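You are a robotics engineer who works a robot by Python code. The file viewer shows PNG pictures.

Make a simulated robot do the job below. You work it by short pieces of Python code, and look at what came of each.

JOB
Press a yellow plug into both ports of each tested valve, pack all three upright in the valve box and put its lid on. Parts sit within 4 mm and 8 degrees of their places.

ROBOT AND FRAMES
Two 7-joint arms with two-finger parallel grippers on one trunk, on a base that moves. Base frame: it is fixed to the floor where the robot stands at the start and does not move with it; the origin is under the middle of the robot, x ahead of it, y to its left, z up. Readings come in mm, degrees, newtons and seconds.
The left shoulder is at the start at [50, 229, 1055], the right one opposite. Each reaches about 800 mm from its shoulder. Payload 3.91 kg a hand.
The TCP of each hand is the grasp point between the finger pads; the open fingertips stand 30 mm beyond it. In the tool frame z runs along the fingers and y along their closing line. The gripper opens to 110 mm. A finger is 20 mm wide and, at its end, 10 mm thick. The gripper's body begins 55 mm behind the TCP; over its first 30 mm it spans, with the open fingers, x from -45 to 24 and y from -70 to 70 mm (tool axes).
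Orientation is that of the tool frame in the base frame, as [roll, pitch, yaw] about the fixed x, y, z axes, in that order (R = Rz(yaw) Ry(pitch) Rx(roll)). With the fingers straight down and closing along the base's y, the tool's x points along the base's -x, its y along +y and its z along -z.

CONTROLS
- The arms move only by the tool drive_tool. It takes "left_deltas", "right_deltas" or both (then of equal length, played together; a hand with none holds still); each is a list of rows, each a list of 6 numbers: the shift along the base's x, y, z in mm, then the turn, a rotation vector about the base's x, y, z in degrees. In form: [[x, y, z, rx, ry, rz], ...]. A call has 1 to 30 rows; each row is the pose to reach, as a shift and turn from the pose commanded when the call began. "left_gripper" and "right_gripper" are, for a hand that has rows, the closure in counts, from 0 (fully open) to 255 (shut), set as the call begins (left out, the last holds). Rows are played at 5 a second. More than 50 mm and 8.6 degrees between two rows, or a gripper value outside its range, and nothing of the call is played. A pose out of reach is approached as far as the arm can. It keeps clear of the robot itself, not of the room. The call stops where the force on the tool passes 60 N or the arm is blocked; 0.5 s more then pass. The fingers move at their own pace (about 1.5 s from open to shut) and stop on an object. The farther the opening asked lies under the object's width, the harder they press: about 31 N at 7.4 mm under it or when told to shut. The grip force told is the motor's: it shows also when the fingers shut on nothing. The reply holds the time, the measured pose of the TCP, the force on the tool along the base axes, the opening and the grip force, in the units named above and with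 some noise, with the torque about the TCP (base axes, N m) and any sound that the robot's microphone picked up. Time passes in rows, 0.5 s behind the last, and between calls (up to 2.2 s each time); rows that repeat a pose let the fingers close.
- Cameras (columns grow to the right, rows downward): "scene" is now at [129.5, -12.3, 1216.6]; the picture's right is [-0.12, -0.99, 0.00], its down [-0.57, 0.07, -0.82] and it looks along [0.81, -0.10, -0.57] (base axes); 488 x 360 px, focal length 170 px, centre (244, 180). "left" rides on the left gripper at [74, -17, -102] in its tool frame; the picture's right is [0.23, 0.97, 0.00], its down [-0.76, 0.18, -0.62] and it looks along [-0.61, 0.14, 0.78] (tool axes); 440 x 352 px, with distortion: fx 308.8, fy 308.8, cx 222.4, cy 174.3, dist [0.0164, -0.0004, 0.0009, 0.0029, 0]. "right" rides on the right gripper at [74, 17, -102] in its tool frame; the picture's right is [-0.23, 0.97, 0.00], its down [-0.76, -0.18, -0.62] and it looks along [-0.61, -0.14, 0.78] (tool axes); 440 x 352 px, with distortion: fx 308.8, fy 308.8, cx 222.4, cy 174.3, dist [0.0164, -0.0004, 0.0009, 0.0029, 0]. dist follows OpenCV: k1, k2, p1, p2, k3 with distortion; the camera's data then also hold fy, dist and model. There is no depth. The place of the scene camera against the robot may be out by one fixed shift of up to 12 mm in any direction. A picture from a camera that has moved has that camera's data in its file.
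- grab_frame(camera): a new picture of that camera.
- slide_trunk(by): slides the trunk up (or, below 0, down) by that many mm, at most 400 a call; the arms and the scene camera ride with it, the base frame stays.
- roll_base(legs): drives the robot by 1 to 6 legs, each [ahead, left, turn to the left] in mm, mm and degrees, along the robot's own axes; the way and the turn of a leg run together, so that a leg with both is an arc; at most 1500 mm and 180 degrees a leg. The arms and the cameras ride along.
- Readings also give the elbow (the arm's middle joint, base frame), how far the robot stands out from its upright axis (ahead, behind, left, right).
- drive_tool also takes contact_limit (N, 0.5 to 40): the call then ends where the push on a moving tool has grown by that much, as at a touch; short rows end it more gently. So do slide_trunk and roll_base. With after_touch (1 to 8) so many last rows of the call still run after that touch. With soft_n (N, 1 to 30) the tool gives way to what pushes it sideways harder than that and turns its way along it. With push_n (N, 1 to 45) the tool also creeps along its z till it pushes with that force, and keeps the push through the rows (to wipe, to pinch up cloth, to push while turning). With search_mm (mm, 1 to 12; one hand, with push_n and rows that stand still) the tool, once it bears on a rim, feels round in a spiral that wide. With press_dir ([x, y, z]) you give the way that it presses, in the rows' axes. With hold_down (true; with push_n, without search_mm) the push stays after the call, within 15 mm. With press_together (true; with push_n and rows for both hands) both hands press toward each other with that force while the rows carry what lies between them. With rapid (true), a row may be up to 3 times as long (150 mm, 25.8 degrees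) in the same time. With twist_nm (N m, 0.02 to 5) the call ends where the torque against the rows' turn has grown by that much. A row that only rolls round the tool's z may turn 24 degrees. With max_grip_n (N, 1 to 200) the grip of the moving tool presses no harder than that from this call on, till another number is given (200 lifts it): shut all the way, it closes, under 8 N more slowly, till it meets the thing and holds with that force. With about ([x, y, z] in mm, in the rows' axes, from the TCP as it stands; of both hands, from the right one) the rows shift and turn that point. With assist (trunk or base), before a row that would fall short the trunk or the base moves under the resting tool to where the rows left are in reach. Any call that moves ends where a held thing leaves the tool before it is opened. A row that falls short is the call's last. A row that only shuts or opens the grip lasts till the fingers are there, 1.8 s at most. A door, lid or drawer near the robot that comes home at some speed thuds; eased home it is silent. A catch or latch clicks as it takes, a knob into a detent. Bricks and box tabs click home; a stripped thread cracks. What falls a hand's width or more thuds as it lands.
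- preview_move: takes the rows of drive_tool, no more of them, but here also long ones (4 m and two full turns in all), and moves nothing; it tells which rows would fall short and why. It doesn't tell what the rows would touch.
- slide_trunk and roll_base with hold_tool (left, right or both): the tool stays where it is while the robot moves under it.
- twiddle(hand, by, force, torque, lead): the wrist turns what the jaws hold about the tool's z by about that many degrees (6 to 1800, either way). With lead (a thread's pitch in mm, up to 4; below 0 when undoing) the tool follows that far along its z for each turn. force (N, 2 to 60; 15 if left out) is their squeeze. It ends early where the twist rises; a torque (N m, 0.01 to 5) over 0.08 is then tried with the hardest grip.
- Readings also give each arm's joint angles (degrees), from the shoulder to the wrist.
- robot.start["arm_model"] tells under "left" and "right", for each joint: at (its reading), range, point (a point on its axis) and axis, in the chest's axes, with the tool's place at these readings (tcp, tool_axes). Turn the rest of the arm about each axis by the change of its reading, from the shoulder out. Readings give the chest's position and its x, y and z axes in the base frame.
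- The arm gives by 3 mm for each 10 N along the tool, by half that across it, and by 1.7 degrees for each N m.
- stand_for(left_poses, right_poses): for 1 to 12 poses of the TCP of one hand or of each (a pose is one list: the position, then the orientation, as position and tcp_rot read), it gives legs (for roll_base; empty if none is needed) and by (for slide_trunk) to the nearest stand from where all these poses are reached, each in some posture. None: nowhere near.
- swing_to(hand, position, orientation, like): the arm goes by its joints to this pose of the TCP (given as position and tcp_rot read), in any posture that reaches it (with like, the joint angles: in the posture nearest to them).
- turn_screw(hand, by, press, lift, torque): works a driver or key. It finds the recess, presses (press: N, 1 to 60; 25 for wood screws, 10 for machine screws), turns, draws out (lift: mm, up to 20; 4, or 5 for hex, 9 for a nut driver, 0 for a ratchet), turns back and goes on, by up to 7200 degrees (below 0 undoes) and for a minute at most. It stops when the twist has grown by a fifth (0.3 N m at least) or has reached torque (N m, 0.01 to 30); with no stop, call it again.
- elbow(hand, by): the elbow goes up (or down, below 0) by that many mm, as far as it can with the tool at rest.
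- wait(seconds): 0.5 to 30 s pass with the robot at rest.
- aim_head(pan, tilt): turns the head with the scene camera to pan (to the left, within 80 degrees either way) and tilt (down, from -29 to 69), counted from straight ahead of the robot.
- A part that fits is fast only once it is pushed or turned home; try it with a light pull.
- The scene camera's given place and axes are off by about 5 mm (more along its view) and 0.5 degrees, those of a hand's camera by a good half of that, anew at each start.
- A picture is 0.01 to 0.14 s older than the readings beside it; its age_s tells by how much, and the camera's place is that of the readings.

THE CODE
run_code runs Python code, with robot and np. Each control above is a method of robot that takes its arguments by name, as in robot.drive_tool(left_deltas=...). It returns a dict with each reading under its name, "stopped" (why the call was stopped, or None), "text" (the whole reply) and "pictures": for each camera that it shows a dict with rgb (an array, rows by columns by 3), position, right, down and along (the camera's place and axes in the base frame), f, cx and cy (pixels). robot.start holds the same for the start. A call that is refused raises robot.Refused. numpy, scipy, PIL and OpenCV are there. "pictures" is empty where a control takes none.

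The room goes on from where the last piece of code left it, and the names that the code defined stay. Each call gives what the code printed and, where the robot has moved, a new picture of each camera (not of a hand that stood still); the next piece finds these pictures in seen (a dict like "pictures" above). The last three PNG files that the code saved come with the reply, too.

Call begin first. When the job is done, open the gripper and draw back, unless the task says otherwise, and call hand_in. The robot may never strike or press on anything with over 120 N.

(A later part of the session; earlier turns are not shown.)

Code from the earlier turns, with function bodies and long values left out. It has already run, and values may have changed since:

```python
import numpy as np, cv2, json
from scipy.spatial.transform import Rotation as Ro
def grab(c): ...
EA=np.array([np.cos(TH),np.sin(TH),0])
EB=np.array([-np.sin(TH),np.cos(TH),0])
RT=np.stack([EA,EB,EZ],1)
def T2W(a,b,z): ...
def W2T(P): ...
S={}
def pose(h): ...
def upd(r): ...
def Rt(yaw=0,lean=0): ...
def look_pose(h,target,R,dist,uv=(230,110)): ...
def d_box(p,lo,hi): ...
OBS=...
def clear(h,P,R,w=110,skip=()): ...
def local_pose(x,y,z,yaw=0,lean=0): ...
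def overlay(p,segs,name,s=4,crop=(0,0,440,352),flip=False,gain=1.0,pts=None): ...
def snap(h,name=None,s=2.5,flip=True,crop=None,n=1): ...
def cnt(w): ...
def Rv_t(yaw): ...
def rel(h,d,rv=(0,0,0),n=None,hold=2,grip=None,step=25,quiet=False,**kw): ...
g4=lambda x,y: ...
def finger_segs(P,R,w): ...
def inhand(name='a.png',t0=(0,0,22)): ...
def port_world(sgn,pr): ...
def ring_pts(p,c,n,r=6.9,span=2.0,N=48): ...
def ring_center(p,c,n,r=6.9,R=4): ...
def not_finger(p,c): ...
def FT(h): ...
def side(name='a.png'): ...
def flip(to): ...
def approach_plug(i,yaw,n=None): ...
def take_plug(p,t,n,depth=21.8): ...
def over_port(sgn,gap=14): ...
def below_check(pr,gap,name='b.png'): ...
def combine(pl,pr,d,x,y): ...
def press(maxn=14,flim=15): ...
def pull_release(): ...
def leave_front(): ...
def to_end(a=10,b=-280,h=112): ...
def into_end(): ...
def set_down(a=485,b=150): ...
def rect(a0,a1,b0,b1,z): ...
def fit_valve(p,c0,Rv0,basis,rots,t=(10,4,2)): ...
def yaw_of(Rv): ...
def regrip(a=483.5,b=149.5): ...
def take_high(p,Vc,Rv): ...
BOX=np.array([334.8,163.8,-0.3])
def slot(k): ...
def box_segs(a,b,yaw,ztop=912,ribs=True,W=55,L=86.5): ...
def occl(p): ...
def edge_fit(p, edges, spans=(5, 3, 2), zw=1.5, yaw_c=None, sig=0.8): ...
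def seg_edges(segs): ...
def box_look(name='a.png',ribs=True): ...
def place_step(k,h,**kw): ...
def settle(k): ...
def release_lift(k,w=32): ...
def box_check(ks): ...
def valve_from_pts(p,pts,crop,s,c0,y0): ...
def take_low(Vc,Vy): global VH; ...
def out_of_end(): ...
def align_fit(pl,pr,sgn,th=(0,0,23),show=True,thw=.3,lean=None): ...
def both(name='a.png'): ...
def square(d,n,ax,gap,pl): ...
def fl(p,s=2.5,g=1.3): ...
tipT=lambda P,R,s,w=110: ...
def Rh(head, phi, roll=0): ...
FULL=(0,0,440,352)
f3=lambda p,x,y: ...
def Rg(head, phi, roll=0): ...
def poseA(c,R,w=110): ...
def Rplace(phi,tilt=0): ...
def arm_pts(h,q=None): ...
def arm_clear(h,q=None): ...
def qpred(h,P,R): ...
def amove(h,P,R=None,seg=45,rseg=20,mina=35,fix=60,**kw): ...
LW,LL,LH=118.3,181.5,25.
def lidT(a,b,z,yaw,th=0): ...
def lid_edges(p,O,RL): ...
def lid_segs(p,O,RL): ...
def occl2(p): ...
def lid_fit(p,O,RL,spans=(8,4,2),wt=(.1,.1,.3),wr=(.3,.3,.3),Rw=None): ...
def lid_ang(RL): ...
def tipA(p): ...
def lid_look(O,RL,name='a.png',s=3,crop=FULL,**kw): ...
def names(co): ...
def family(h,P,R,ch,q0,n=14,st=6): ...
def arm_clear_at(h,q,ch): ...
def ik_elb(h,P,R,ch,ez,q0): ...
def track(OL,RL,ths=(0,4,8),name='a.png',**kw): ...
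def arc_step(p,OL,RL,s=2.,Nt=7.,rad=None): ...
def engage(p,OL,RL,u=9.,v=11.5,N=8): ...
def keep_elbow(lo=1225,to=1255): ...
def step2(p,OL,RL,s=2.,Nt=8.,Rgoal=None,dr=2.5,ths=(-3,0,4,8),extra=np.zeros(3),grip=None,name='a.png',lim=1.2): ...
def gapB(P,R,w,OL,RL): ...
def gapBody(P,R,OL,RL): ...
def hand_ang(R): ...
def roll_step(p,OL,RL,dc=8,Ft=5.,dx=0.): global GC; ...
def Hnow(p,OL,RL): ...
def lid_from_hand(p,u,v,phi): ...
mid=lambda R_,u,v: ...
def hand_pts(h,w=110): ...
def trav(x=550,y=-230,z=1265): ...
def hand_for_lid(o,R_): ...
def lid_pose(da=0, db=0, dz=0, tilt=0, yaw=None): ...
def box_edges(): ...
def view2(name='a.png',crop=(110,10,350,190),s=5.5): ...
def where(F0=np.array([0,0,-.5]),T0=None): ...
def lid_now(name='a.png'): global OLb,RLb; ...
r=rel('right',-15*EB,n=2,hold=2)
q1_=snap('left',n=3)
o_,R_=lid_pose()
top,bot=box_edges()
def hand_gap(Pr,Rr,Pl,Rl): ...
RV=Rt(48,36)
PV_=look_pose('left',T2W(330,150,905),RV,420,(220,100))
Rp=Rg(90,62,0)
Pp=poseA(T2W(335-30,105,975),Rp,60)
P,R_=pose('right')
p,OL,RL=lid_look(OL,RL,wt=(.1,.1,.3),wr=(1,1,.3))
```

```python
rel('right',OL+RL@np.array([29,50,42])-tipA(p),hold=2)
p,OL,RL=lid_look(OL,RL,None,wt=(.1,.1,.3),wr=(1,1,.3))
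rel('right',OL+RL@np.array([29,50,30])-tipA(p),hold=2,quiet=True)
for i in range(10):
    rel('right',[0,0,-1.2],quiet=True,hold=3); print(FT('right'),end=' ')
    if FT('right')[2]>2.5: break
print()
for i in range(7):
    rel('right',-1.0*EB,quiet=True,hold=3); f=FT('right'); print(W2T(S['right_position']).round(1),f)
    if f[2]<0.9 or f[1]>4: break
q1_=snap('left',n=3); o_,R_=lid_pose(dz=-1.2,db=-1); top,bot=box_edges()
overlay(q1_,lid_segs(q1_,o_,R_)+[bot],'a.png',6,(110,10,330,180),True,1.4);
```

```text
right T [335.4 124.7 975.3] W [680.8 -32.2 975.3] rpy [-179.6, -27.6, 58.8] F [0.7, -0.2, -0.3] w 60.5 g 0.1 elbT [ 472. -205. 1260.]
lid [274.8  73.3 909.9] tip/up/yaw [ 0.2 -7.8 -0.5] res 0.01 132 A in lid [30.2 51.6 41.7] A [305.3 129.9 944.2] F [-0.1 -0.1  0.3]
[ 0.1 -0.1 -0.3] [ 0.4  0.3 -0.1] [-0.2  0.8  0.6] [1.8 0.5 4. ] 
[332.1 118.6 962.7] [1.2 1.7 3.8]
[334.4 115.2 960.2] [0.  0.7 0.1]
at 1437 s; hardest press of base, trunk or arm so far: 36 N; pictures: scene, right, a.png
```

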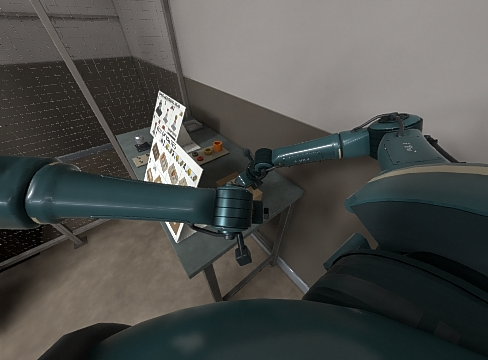

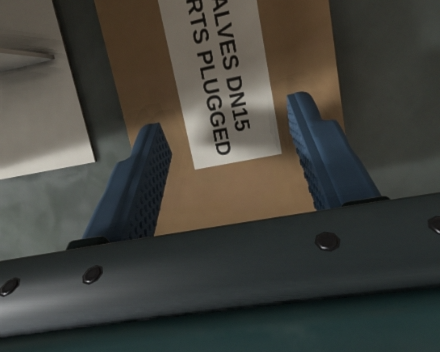

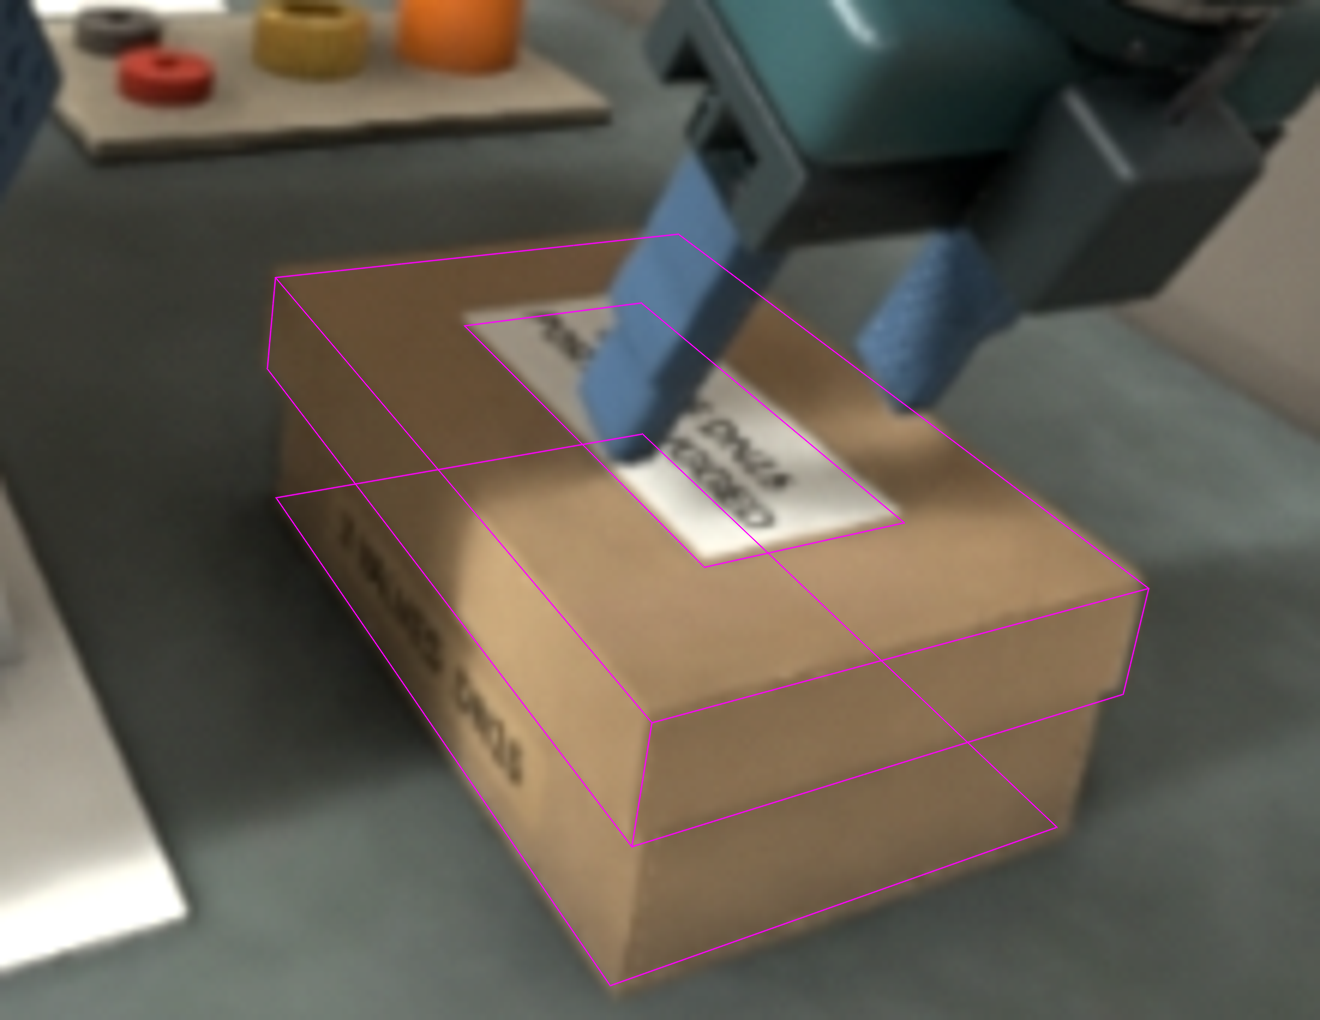

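```python
OL,RL=lid_pose(dz=-.5,db=-1)
rel('right',OL+RL@np.array([29,90.7,45])-tipA(p:=snap('right')),hold=2)
p,OL,RL=lid_look(OL,RL,None,wt=(.1,.1,.3),wr=(1,1,.3))
rel('right',OL+RL@np.array([29,90.7,30])-tipA(p),hold=2,quiet=True)
for i in range(14):
    rel('right',[0,0,-1.3],quiet=True,hold=3); print(W2T(S['right_position']).round(1),FT('right'))
    if FT('right')[2]>12: break
upd(robot.wait(seconds=1)); print(FT('right'))
rel('right',[0,0,45],n=6)
q1_=snap('left',n=4); o_,R_,m,k=lid_fit(q1_,OL,RL,wt=(.1,.1,.3),wr=(.5,.5,.3)); print(W2T(o_),lid_ang(R_),m,k)
overlay(q1_,lid_segs(q1_,o_,R_)+[bot],'a.png',6,(110,10,330,180),True,1.4);
```

```text
right T [334.4 158.3 964.4] W [697.2  -2.9 964.4] rpy [-179.7, -27.8, 58.9] F [0.3, 0.7, 0.1] w 59.9 g 0.0 elbT [ 460. -176. 1249.]
lid [275.3  74.4 887. ] tip/up/yaw [ 0.1 -0.1 -0.3] res 0.02 137 A in lid [29.4 88.8 46.8] A [305.2 163.2 933.6] F [ 0.6 -0.4 -0.2]
[332.9 158.4 946.2] [-0.5 -0.4 -0.2]
[333.6 158.8 945.7] [-0.3  0.5  0.7]
[333.6 158.8 945.5] [ 0.4 -0.   3.4]
[333.6 158.8 945.5] [ 0.5 -1.   4. ]
[334.4 160.3 943.7] [ 0.2 -1.6  4.7]
[334.4 160.3 943.5] [-0.4 -1.1  7.2]
[334.4 160.4 943.4] [ 0.4 -1.5  8.6]
[334.4 160.4 943.3] [-0.1 -1.4 10.5]
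[334.4 160.4 943.3] [-0.9 -1.1 10.2]
[333.5 159.2 942.9] [ 0.9 -0.6 12.4]
[ 0.9 -0.7 14.1]
right T [333.6 159.4 976.8] W [697.1  -1.5 976.8] rpy [-179.9, -27.6, 58.8] F [-0.1, 0.4, 0.2] w 59.9 g 0.0 elbT [ 459. -179. 1256.]
[274.21  71.53 890.1 ] [-0.1  0.2  0. ] 0.10364794215836018 352
at 1452 s; hardest press of base, trunk or arm so far: 36 N; pictures: scene, right, a.png
```

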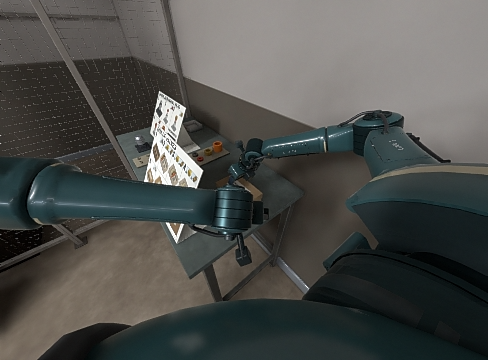

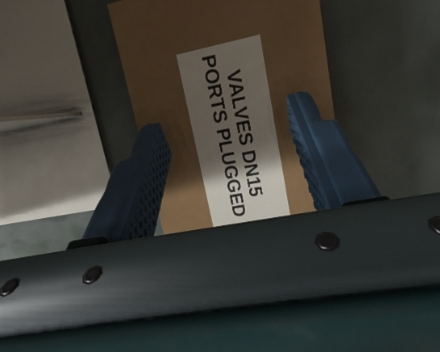

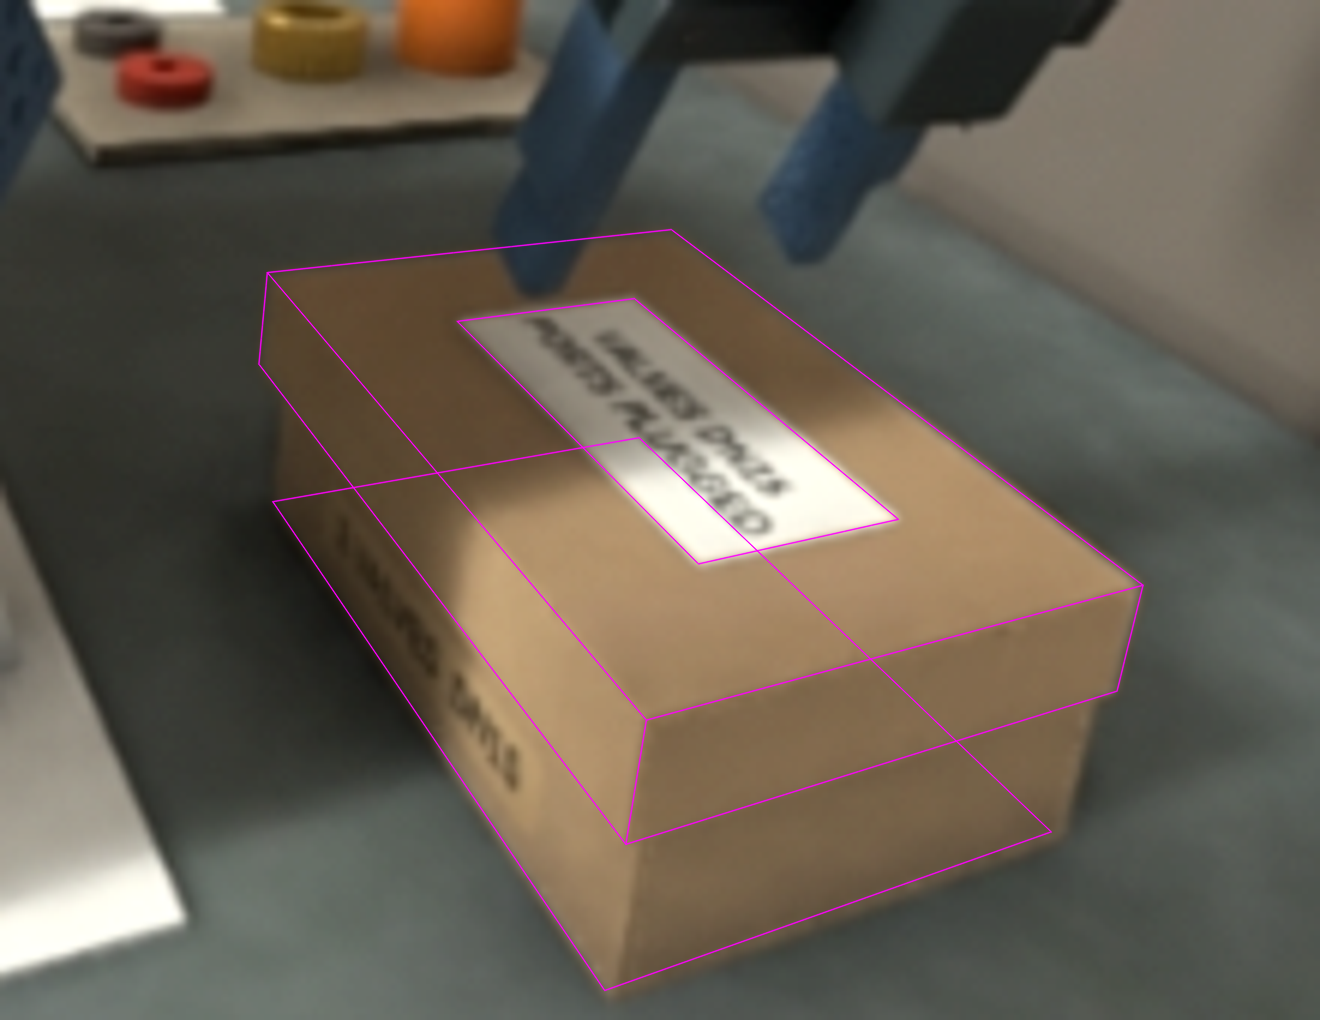

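```python
Y=Rv_t(BOX[2])
def box_low(W=55.4,L=87.1,z0=849.5):
    C=lambda u,v,z:T2W(BOX[0],BOX[1]-.7,z)+Y@np.array([u,v,0])
    return [np.array([C(-W,L,z0),C(-W,-L,z0),C(W,-L,z0)])]+[np.array([C(u,v,z0),C(u,v,882)]) for u,v in((-W,L),(-W,-L),(W,-L))]
sg=[np.array([s[0]+(s[-1]-s[0])*0,s[-1]]) if len(s)==2 else s for s in box_low()]
# fit box (on the table) and lid (62 mm over it) in the same picture, heights fixed
xb,m,k=edge_fit(q1_,seg_edges(sg),zw=30,yaw_c=T2W(BOX[0],BOX[1],860)); print('box',xb[:3]@RT,xb[3],m,k)
o0,R0_=lid_pose(); o0=T2W(*W2T(o0)[:2],849.5+62-25)
o_,R_,m,k=lid_fit(q1_,o0,R0_,spans=(6,3,2),wt=(.05,.05,30),wr=(20,20,.3)); cl=o_+R_@np.array([LW/2,LL/2,0]); print('lid',W2T(cl),lid_ang(R_),m,k)
print('lid - box',(W2T(cl)-W2T(T2W(BOX[0],BOX[1]-.7,0)+xb[:3]))[:2])
overlay(q1_,lid_segs(q1_,o_,R_)+[s+xb[:3] for s in sg],'a.png',6,(110,10,330,180),True,1.4);
```

```text
box [1.65 0.5  0.  ] 0.19158445196246632 0.09871312344863008 121
lid [336.99 166.13 886.7 ] [0.1 0.1 0. ] 0.29766375533922196 350
lid - box [0.53 2.53]
at 1452 s; hardest press of base, trunk or arm so far: 36 N; pictures: a.png
```

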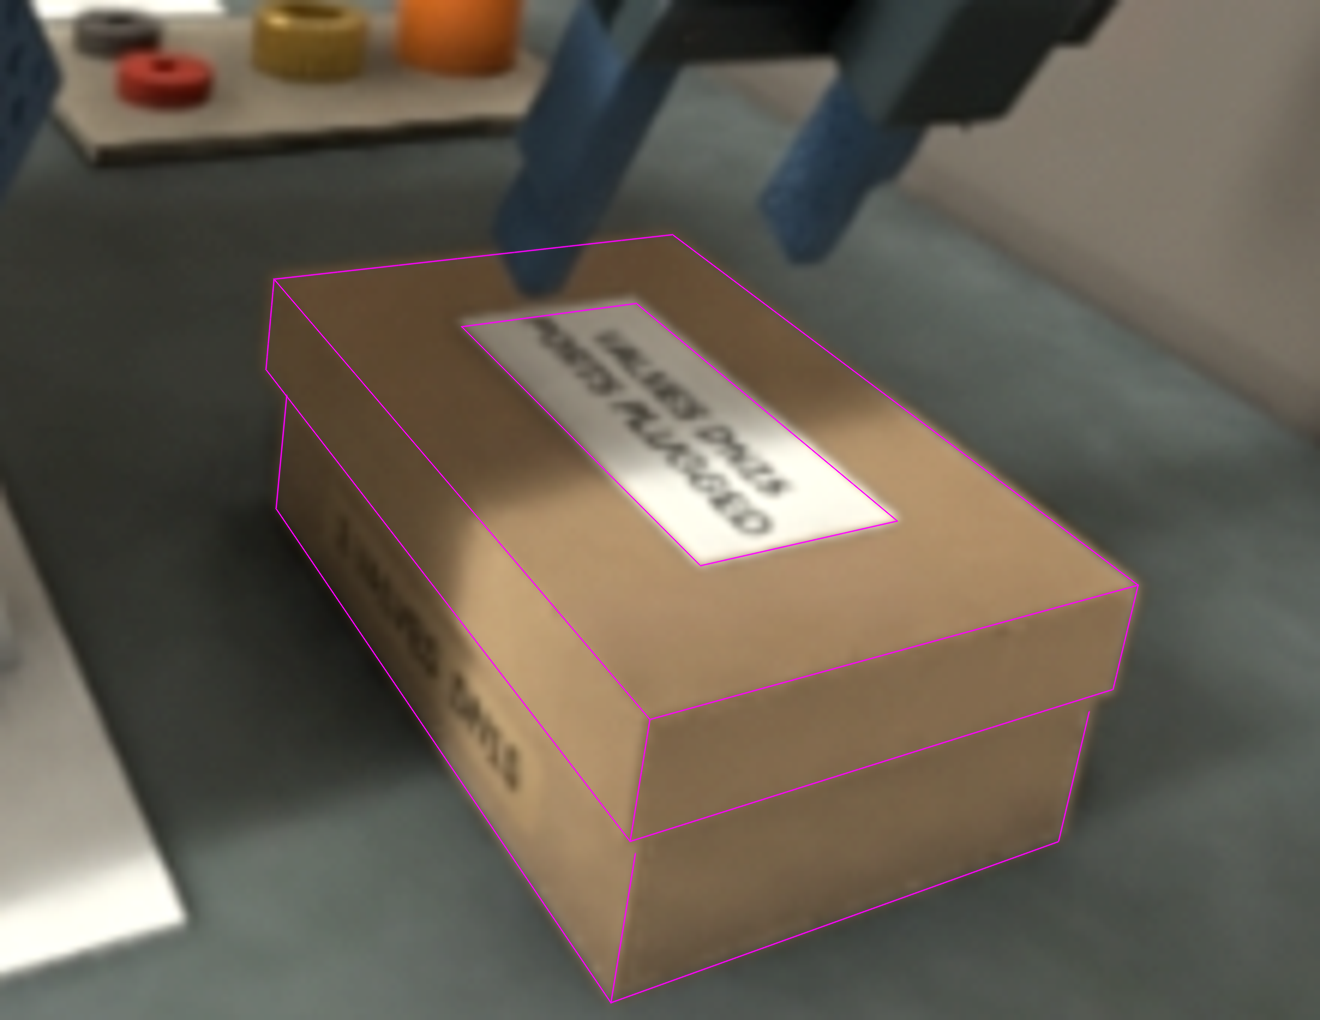

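```python
def rel_off(q=None):
    q=q or snap('left',n=3)
    xb,m,k=edge_fit(q,seg_edges(sg),zw=30,yaw_c=T2W(BOX[0],BOX[1],860))
    o_,R_,m2,k2=lid_fit(q,o0+[0,0,2.5]+xb[:3]-1.5*(EA+EB),R0_,spans=(5,3,2),wt=(.05,.05,30),wr=(20,20,.3)); cl=o_+R_@np.array([LW/2,LL/2,0])
    return (W2T(cl)-W2T(T2W(BOX[0],BOX[1]-.7,0)+xb[:3]))[:2].round(2),(xb[:3]@RT)[:2].round(1),round(m2,2)
print(rel_off(q1_))
p=snap('right'); rel('right',T2W(305,163,917)-tipA(p),hold=2,quiet=True)
for i in range(10):
    rel('right',[0,0,-1.2],quiet=True,hold=3)
    if FT('right')[2]>3: break
print(FT('right'),rel_off())
for i in range(6):
    rel('right',-1.0*EB,quiet=True,hold=3); f=FT('right'); print(f,rel_off())
    if f[1]>3: break
```

```text
(array([-1.87, -0.17]), array([1.7, 0.5]), 0.11)
[ 0.5 -0.6  3.9] (array([-1.49,  0.15]), array([1.9, 0.6]), 0.1)
[1.1 1.1 3.4] (array([-1.69,  0.05]), array([1.9, 0.2]), 0.11)
[0.6 0.5 2.7] (array([-1.78, -0.63]), array([1.5, 0.5]), 0.11)
[-0.3  2.4  3. ] (array([-1.84, -1.22]), array([1.6, 0.4]), 0.11)
[0.6 1.9 3.1] (array([-1.73, -1.92]), array([1.5, 0.4]), 0.11)
[-0.4  1.5  2. ] (array([-1.49, -2.77]), array([1.5, 0.3]), 0.11)
[-0.9  1.1  2.4] (array([-1.44, -2.75]), array([1.5, 0.2]), 0.11)
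at 1467 s; hardest press of base, trunk or arm so far: 36 N; pictures: scene, right
```

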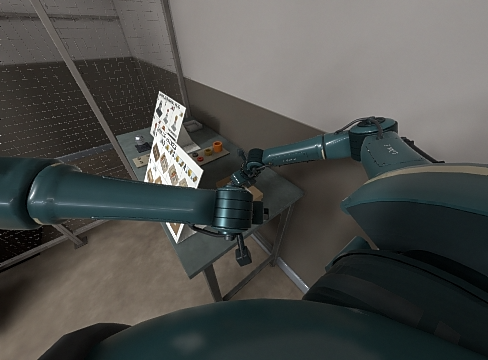

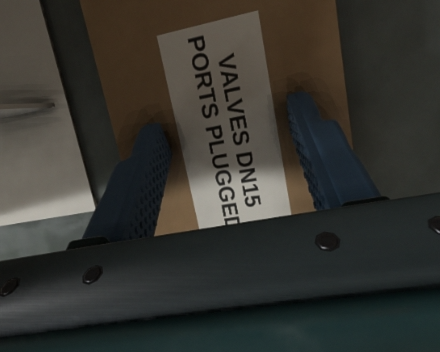

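```python
for i in range(9):
    rel('right',0.8*EB+[0,0,-.15],quiet=True,hold=3); f=FT('right'); o=rel_off(); print(f,o)
    if o[0][1]>-1.6: break
rel('right',-0.4*EB,quiet=True)
for i in range(9):
    f=FT('right'); rel('right',[0,0,-1.3]+np.clip(f[0]*.2,-.4,.4)*EA+np.clip(f[1]*.2,-.4,.4)*EB,quiet=True,hold=3)
    if FT('right')[2]>11: break
print(FT('right'),rel_off())
for i in range(6):
    f=FT('right'); rel('right',[0,0,1.5]+np.clip(f[0]*.2,-.4,.4)*EA+np.clip(f[1]*.2,-.4,.4)*EB,quiet=True,hold=2)
    if FT('right')[2]<1: break
rel('right',[0,0,40],n=4); print(rel_off())
```

```text
[0.5 0.8 3.5] (array([-1.49, -2.81]), array([1.5, 0.2]), 0.15)
[-1.  -0.7  3.3] (array([-1.43, -2.79]), array([1.8, 0.4]), 0.17)
[ 0.4 -1.5  3.9] (array([-1.69, -2.7 ]), array([2.1, 0.2]), 0.1)
[ 0.6 -2.1  5.3] (array([-1.73, -2.52]), array([2.1, 0.3]), 0.11)
[ 0.4 -1.7  4.1] (array([-1.76, -1.8 ]), array([2.1, 0.4]), 0.11)
[ 1.1 -1.3  3.5] (array([-1.86, -0.87]), array([1.7, 0.7]), 0.1)
[ 0.5 -1.4 12.1] (array([-2.77, -1.8 ]), array([1. , 0.8]), 0.1)
right T [335.  155.7 985.4] W [696.4  -5.4 985.4] rpy [-179.8, -27.7, 58.9] F [0.5, 0.3, 0.3] w 60.3 g 0.1 elbT [ 460. -184. 1262.]
(array([-1.49, -0.09]), array([ 0.8, -0.1]), 0.1)
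at 1488 s; hardest press of base, trunk or arm so far: 36 N; pictures: scene, right
```

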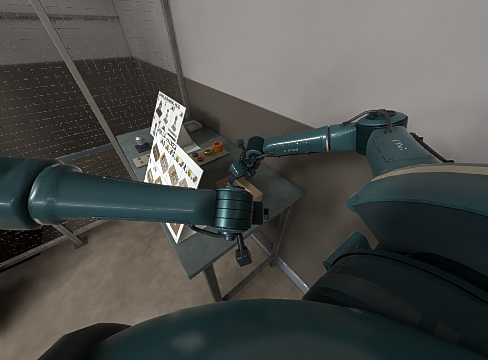

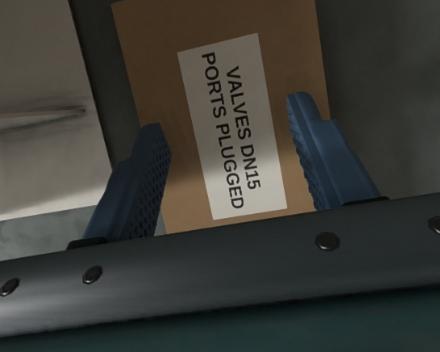

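```python
amove('right',T2W(345,130,1090),Rg(90,62,0),seg=40,fix=0,grip=0,w=110)
q1_=snap('left',n=4); print(rel_off(q1_))
overlay(q1_,[],'a.png',3.5,(40,0,420,240),True,1.4)
p=snap('right',n=3); OL,RL=lid_pose(dz=-1.5,db=-.5); OL,RL,m,k=lid_fit(p,OL,RL,wt=(.1,.1,.3),wr=(.3,.3,.3)); print(W2T(OL+RL@np.array([LW/2,LL/2,LH])),lid_ang(RL),m,k)
overlay(p,[],'b.png',3,FULL,False,1.5);
```

```text
right T [ 344.2  130.6 1092.6] W [ 691.4  -31.7 1092.6] rpy [179.8, -28.2, 59.5] F [0.2, 0.7, -0.2] w 109.5 g 0.0 elbT [ 482. -227. 1295.]
   clear (20.9, 'box') arm (59.7, 'wall') min 59.7 [95.2, 70.5, -100.9, 105.6, -106.2, 60.0, 35.8]
(array([-1.54, -0.09]), array([ 0.7, -0.1]), 0.1)
[334.56 164.45 913.67] [ 0.9 -0.  -0.3] 0.08515888162806286 273
at 1491 s; hardest press of base, trunk or arm so far: 36 N; pictures: scene, right, a.png, b.png
```

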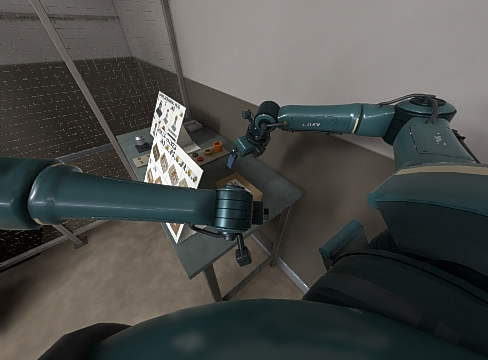

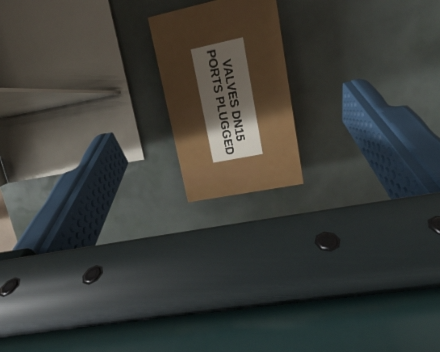

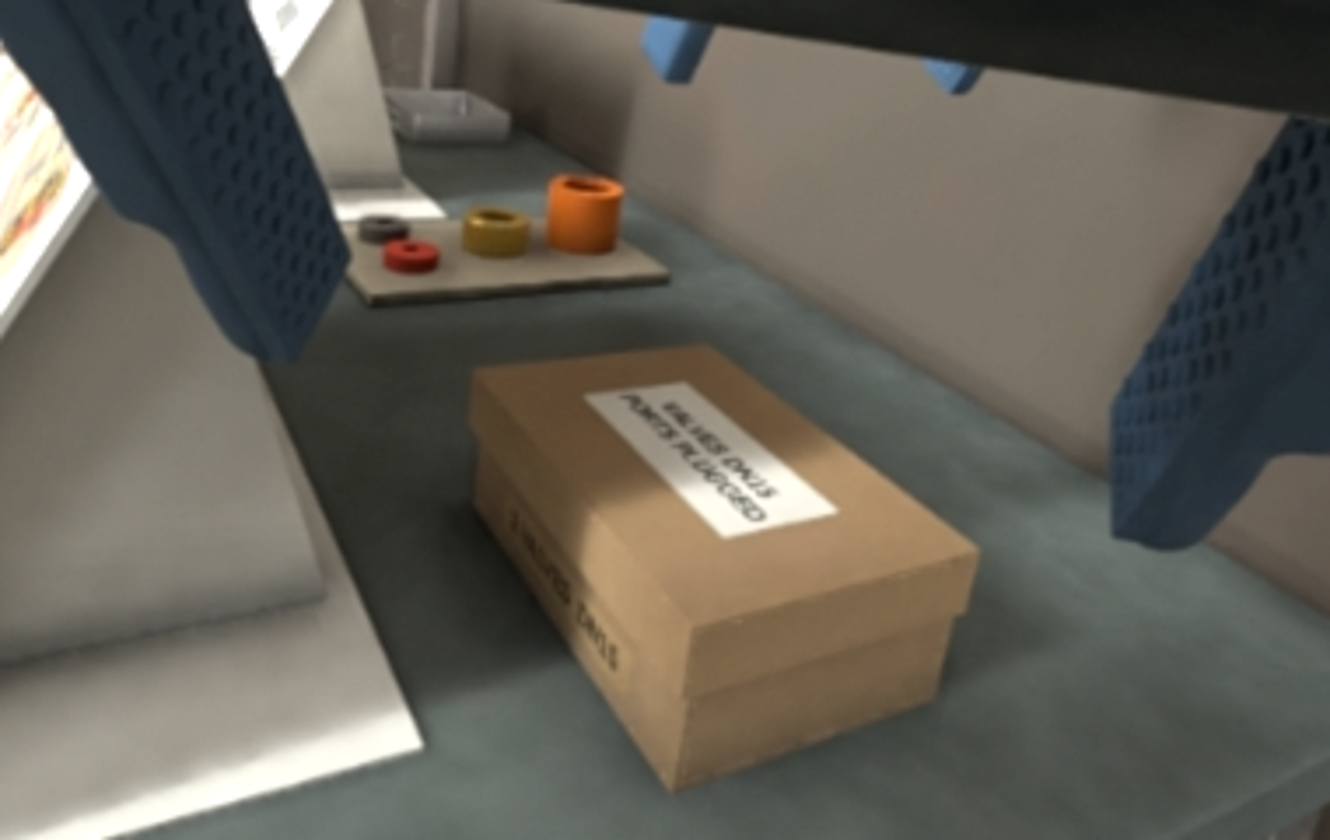

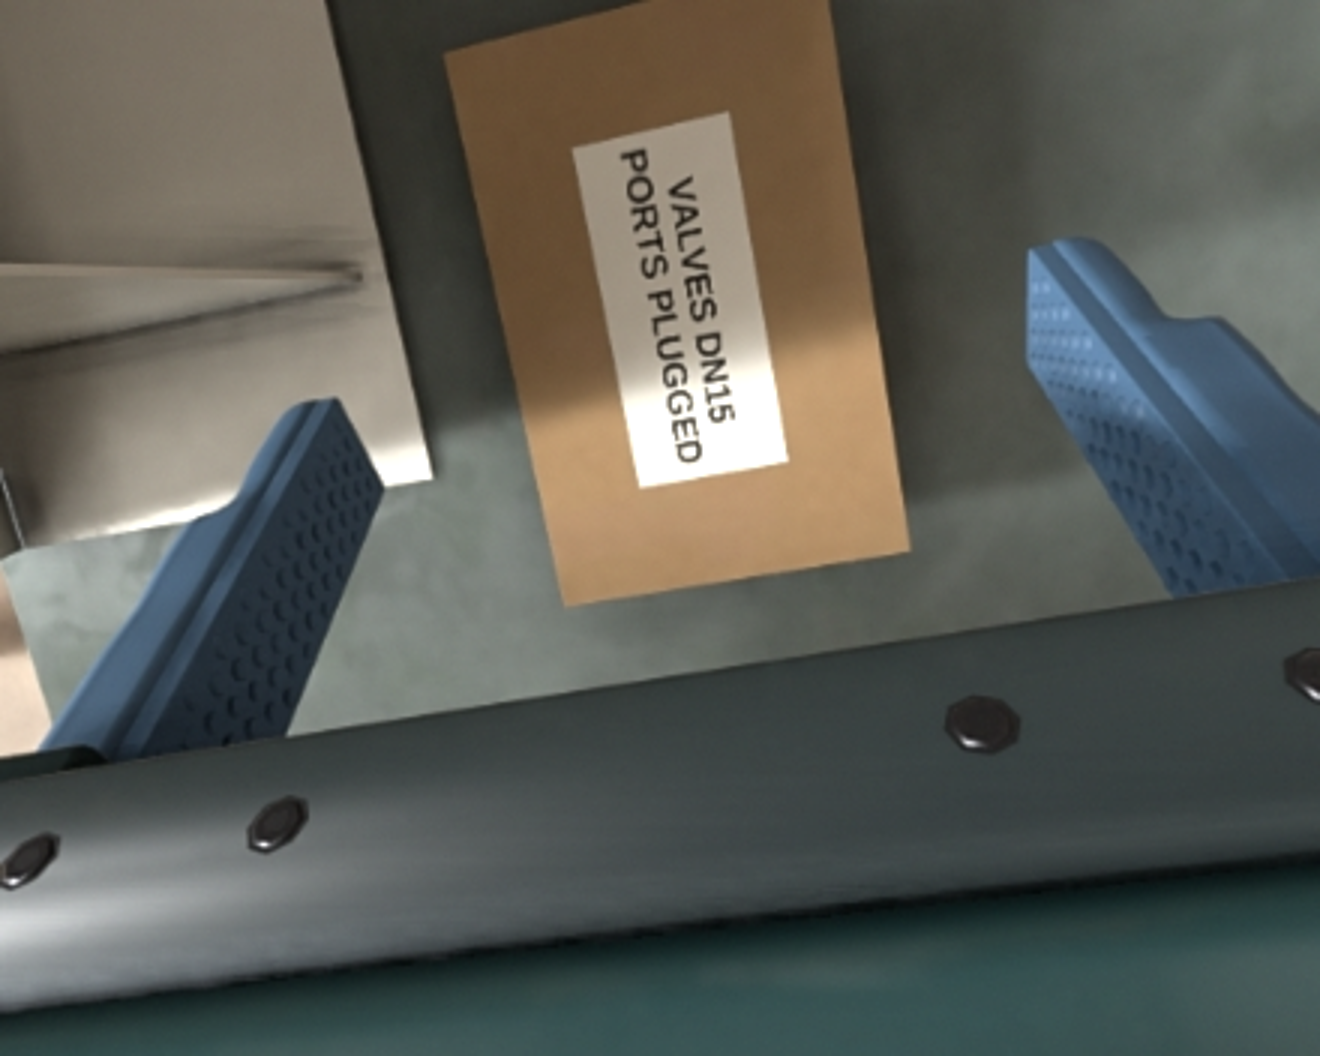

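```python
amove('left',T2W(60,-40,1180),Rt(60,20),seg=50,fix=0)
amove('left',*local_pose(400,200,1230,0,5),seg=80,fix=0)
amove('right',T2W(300,40,1230),Rg(90,70,0),seg=50,fix=0)
upd(robot.aim_head(pan=-32,tilt=40))
ps=grab('scene'); overlay(ps,[],'a.png',4,(90,60,370,280),False,1.3); print(S['left_width'],S['right_width'])
```

```text
off by [-2.4  1.8 -0. ]
  off by [-0.1 -4.8  1.4]
  off by [ 0.8  3.5 -1.8]
left T [  59.   -41.4 1178.4] W [ 358.4  -32.8 1178.4] rpy [180.0, 19.8, -150.8] F [0.4, 0.3, -0.8] w 109.9 g 0.1 elbT [-255.   -5. 1395.]
   clear (100.1, 'card1') arm (295.5, 'card1') min 233.6 [111.1, 4.9, -92.1, 114.3, -90.8, 79.0, -94.9]
  off by [ 1.8 -1.5  2.6]
left T [-219.2   51.2 1230.5] W [ 167.2  189.5 1230.5] rpy [-180.0, 5.3, -125.1] F [0.0, 0.2, 0.2] w 109.9 g 0.0 elbT [-489.  -90. 1368.]
   clear (187.8, 'card1') arm (448.0, 'card1') min 318.0 [113.8, 52.3, -91.9, 115.9, -74.3, 96.5, -115.9]
  off by [-0.4 -3.   0.9]
right T [ 299.2   40.5 1228.8] W [ 606.5  -85.9 1228.8] rpy [-179.7, -20.1, 59.0] F [0.0, 0.8, -0.3] w 109.5 g 0.0 elbT [ 485. -247. 1326.]
   clear (78.1, 'card1') arm (54.2, 'wall') min 53.0 [112.9, 73.4, -91.7, 118.9, -87.6, 89.4, 41.8]
109.9 109.5
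at 1504 s; hardest press of base, trunk or arm so far: 36 N; pictures: scene, right, left, a.png
```

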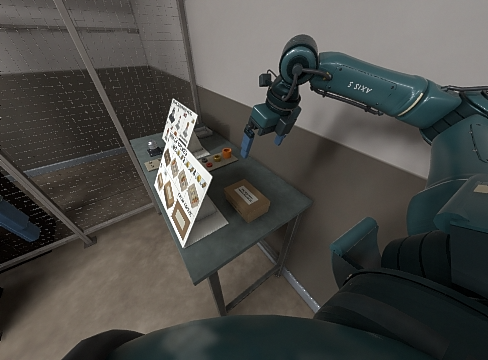

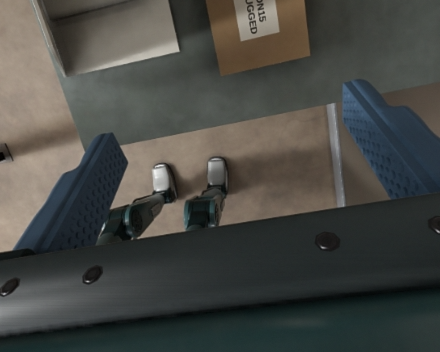

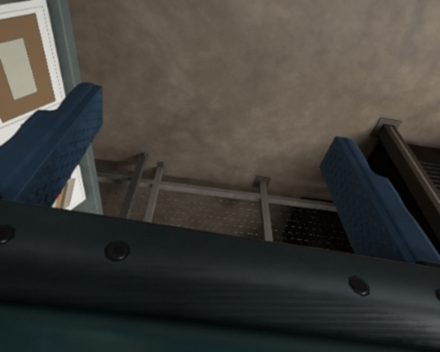

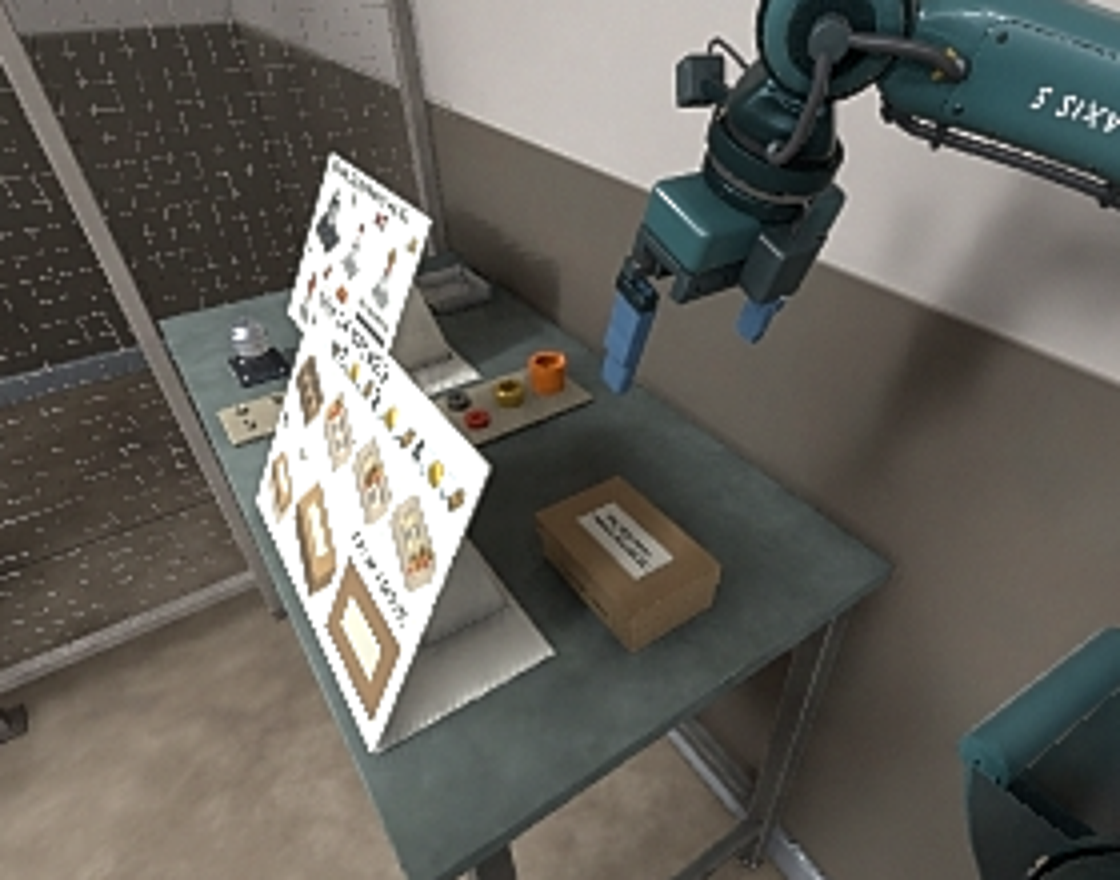

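Request:
hand_in()

```text
Handed in.
```

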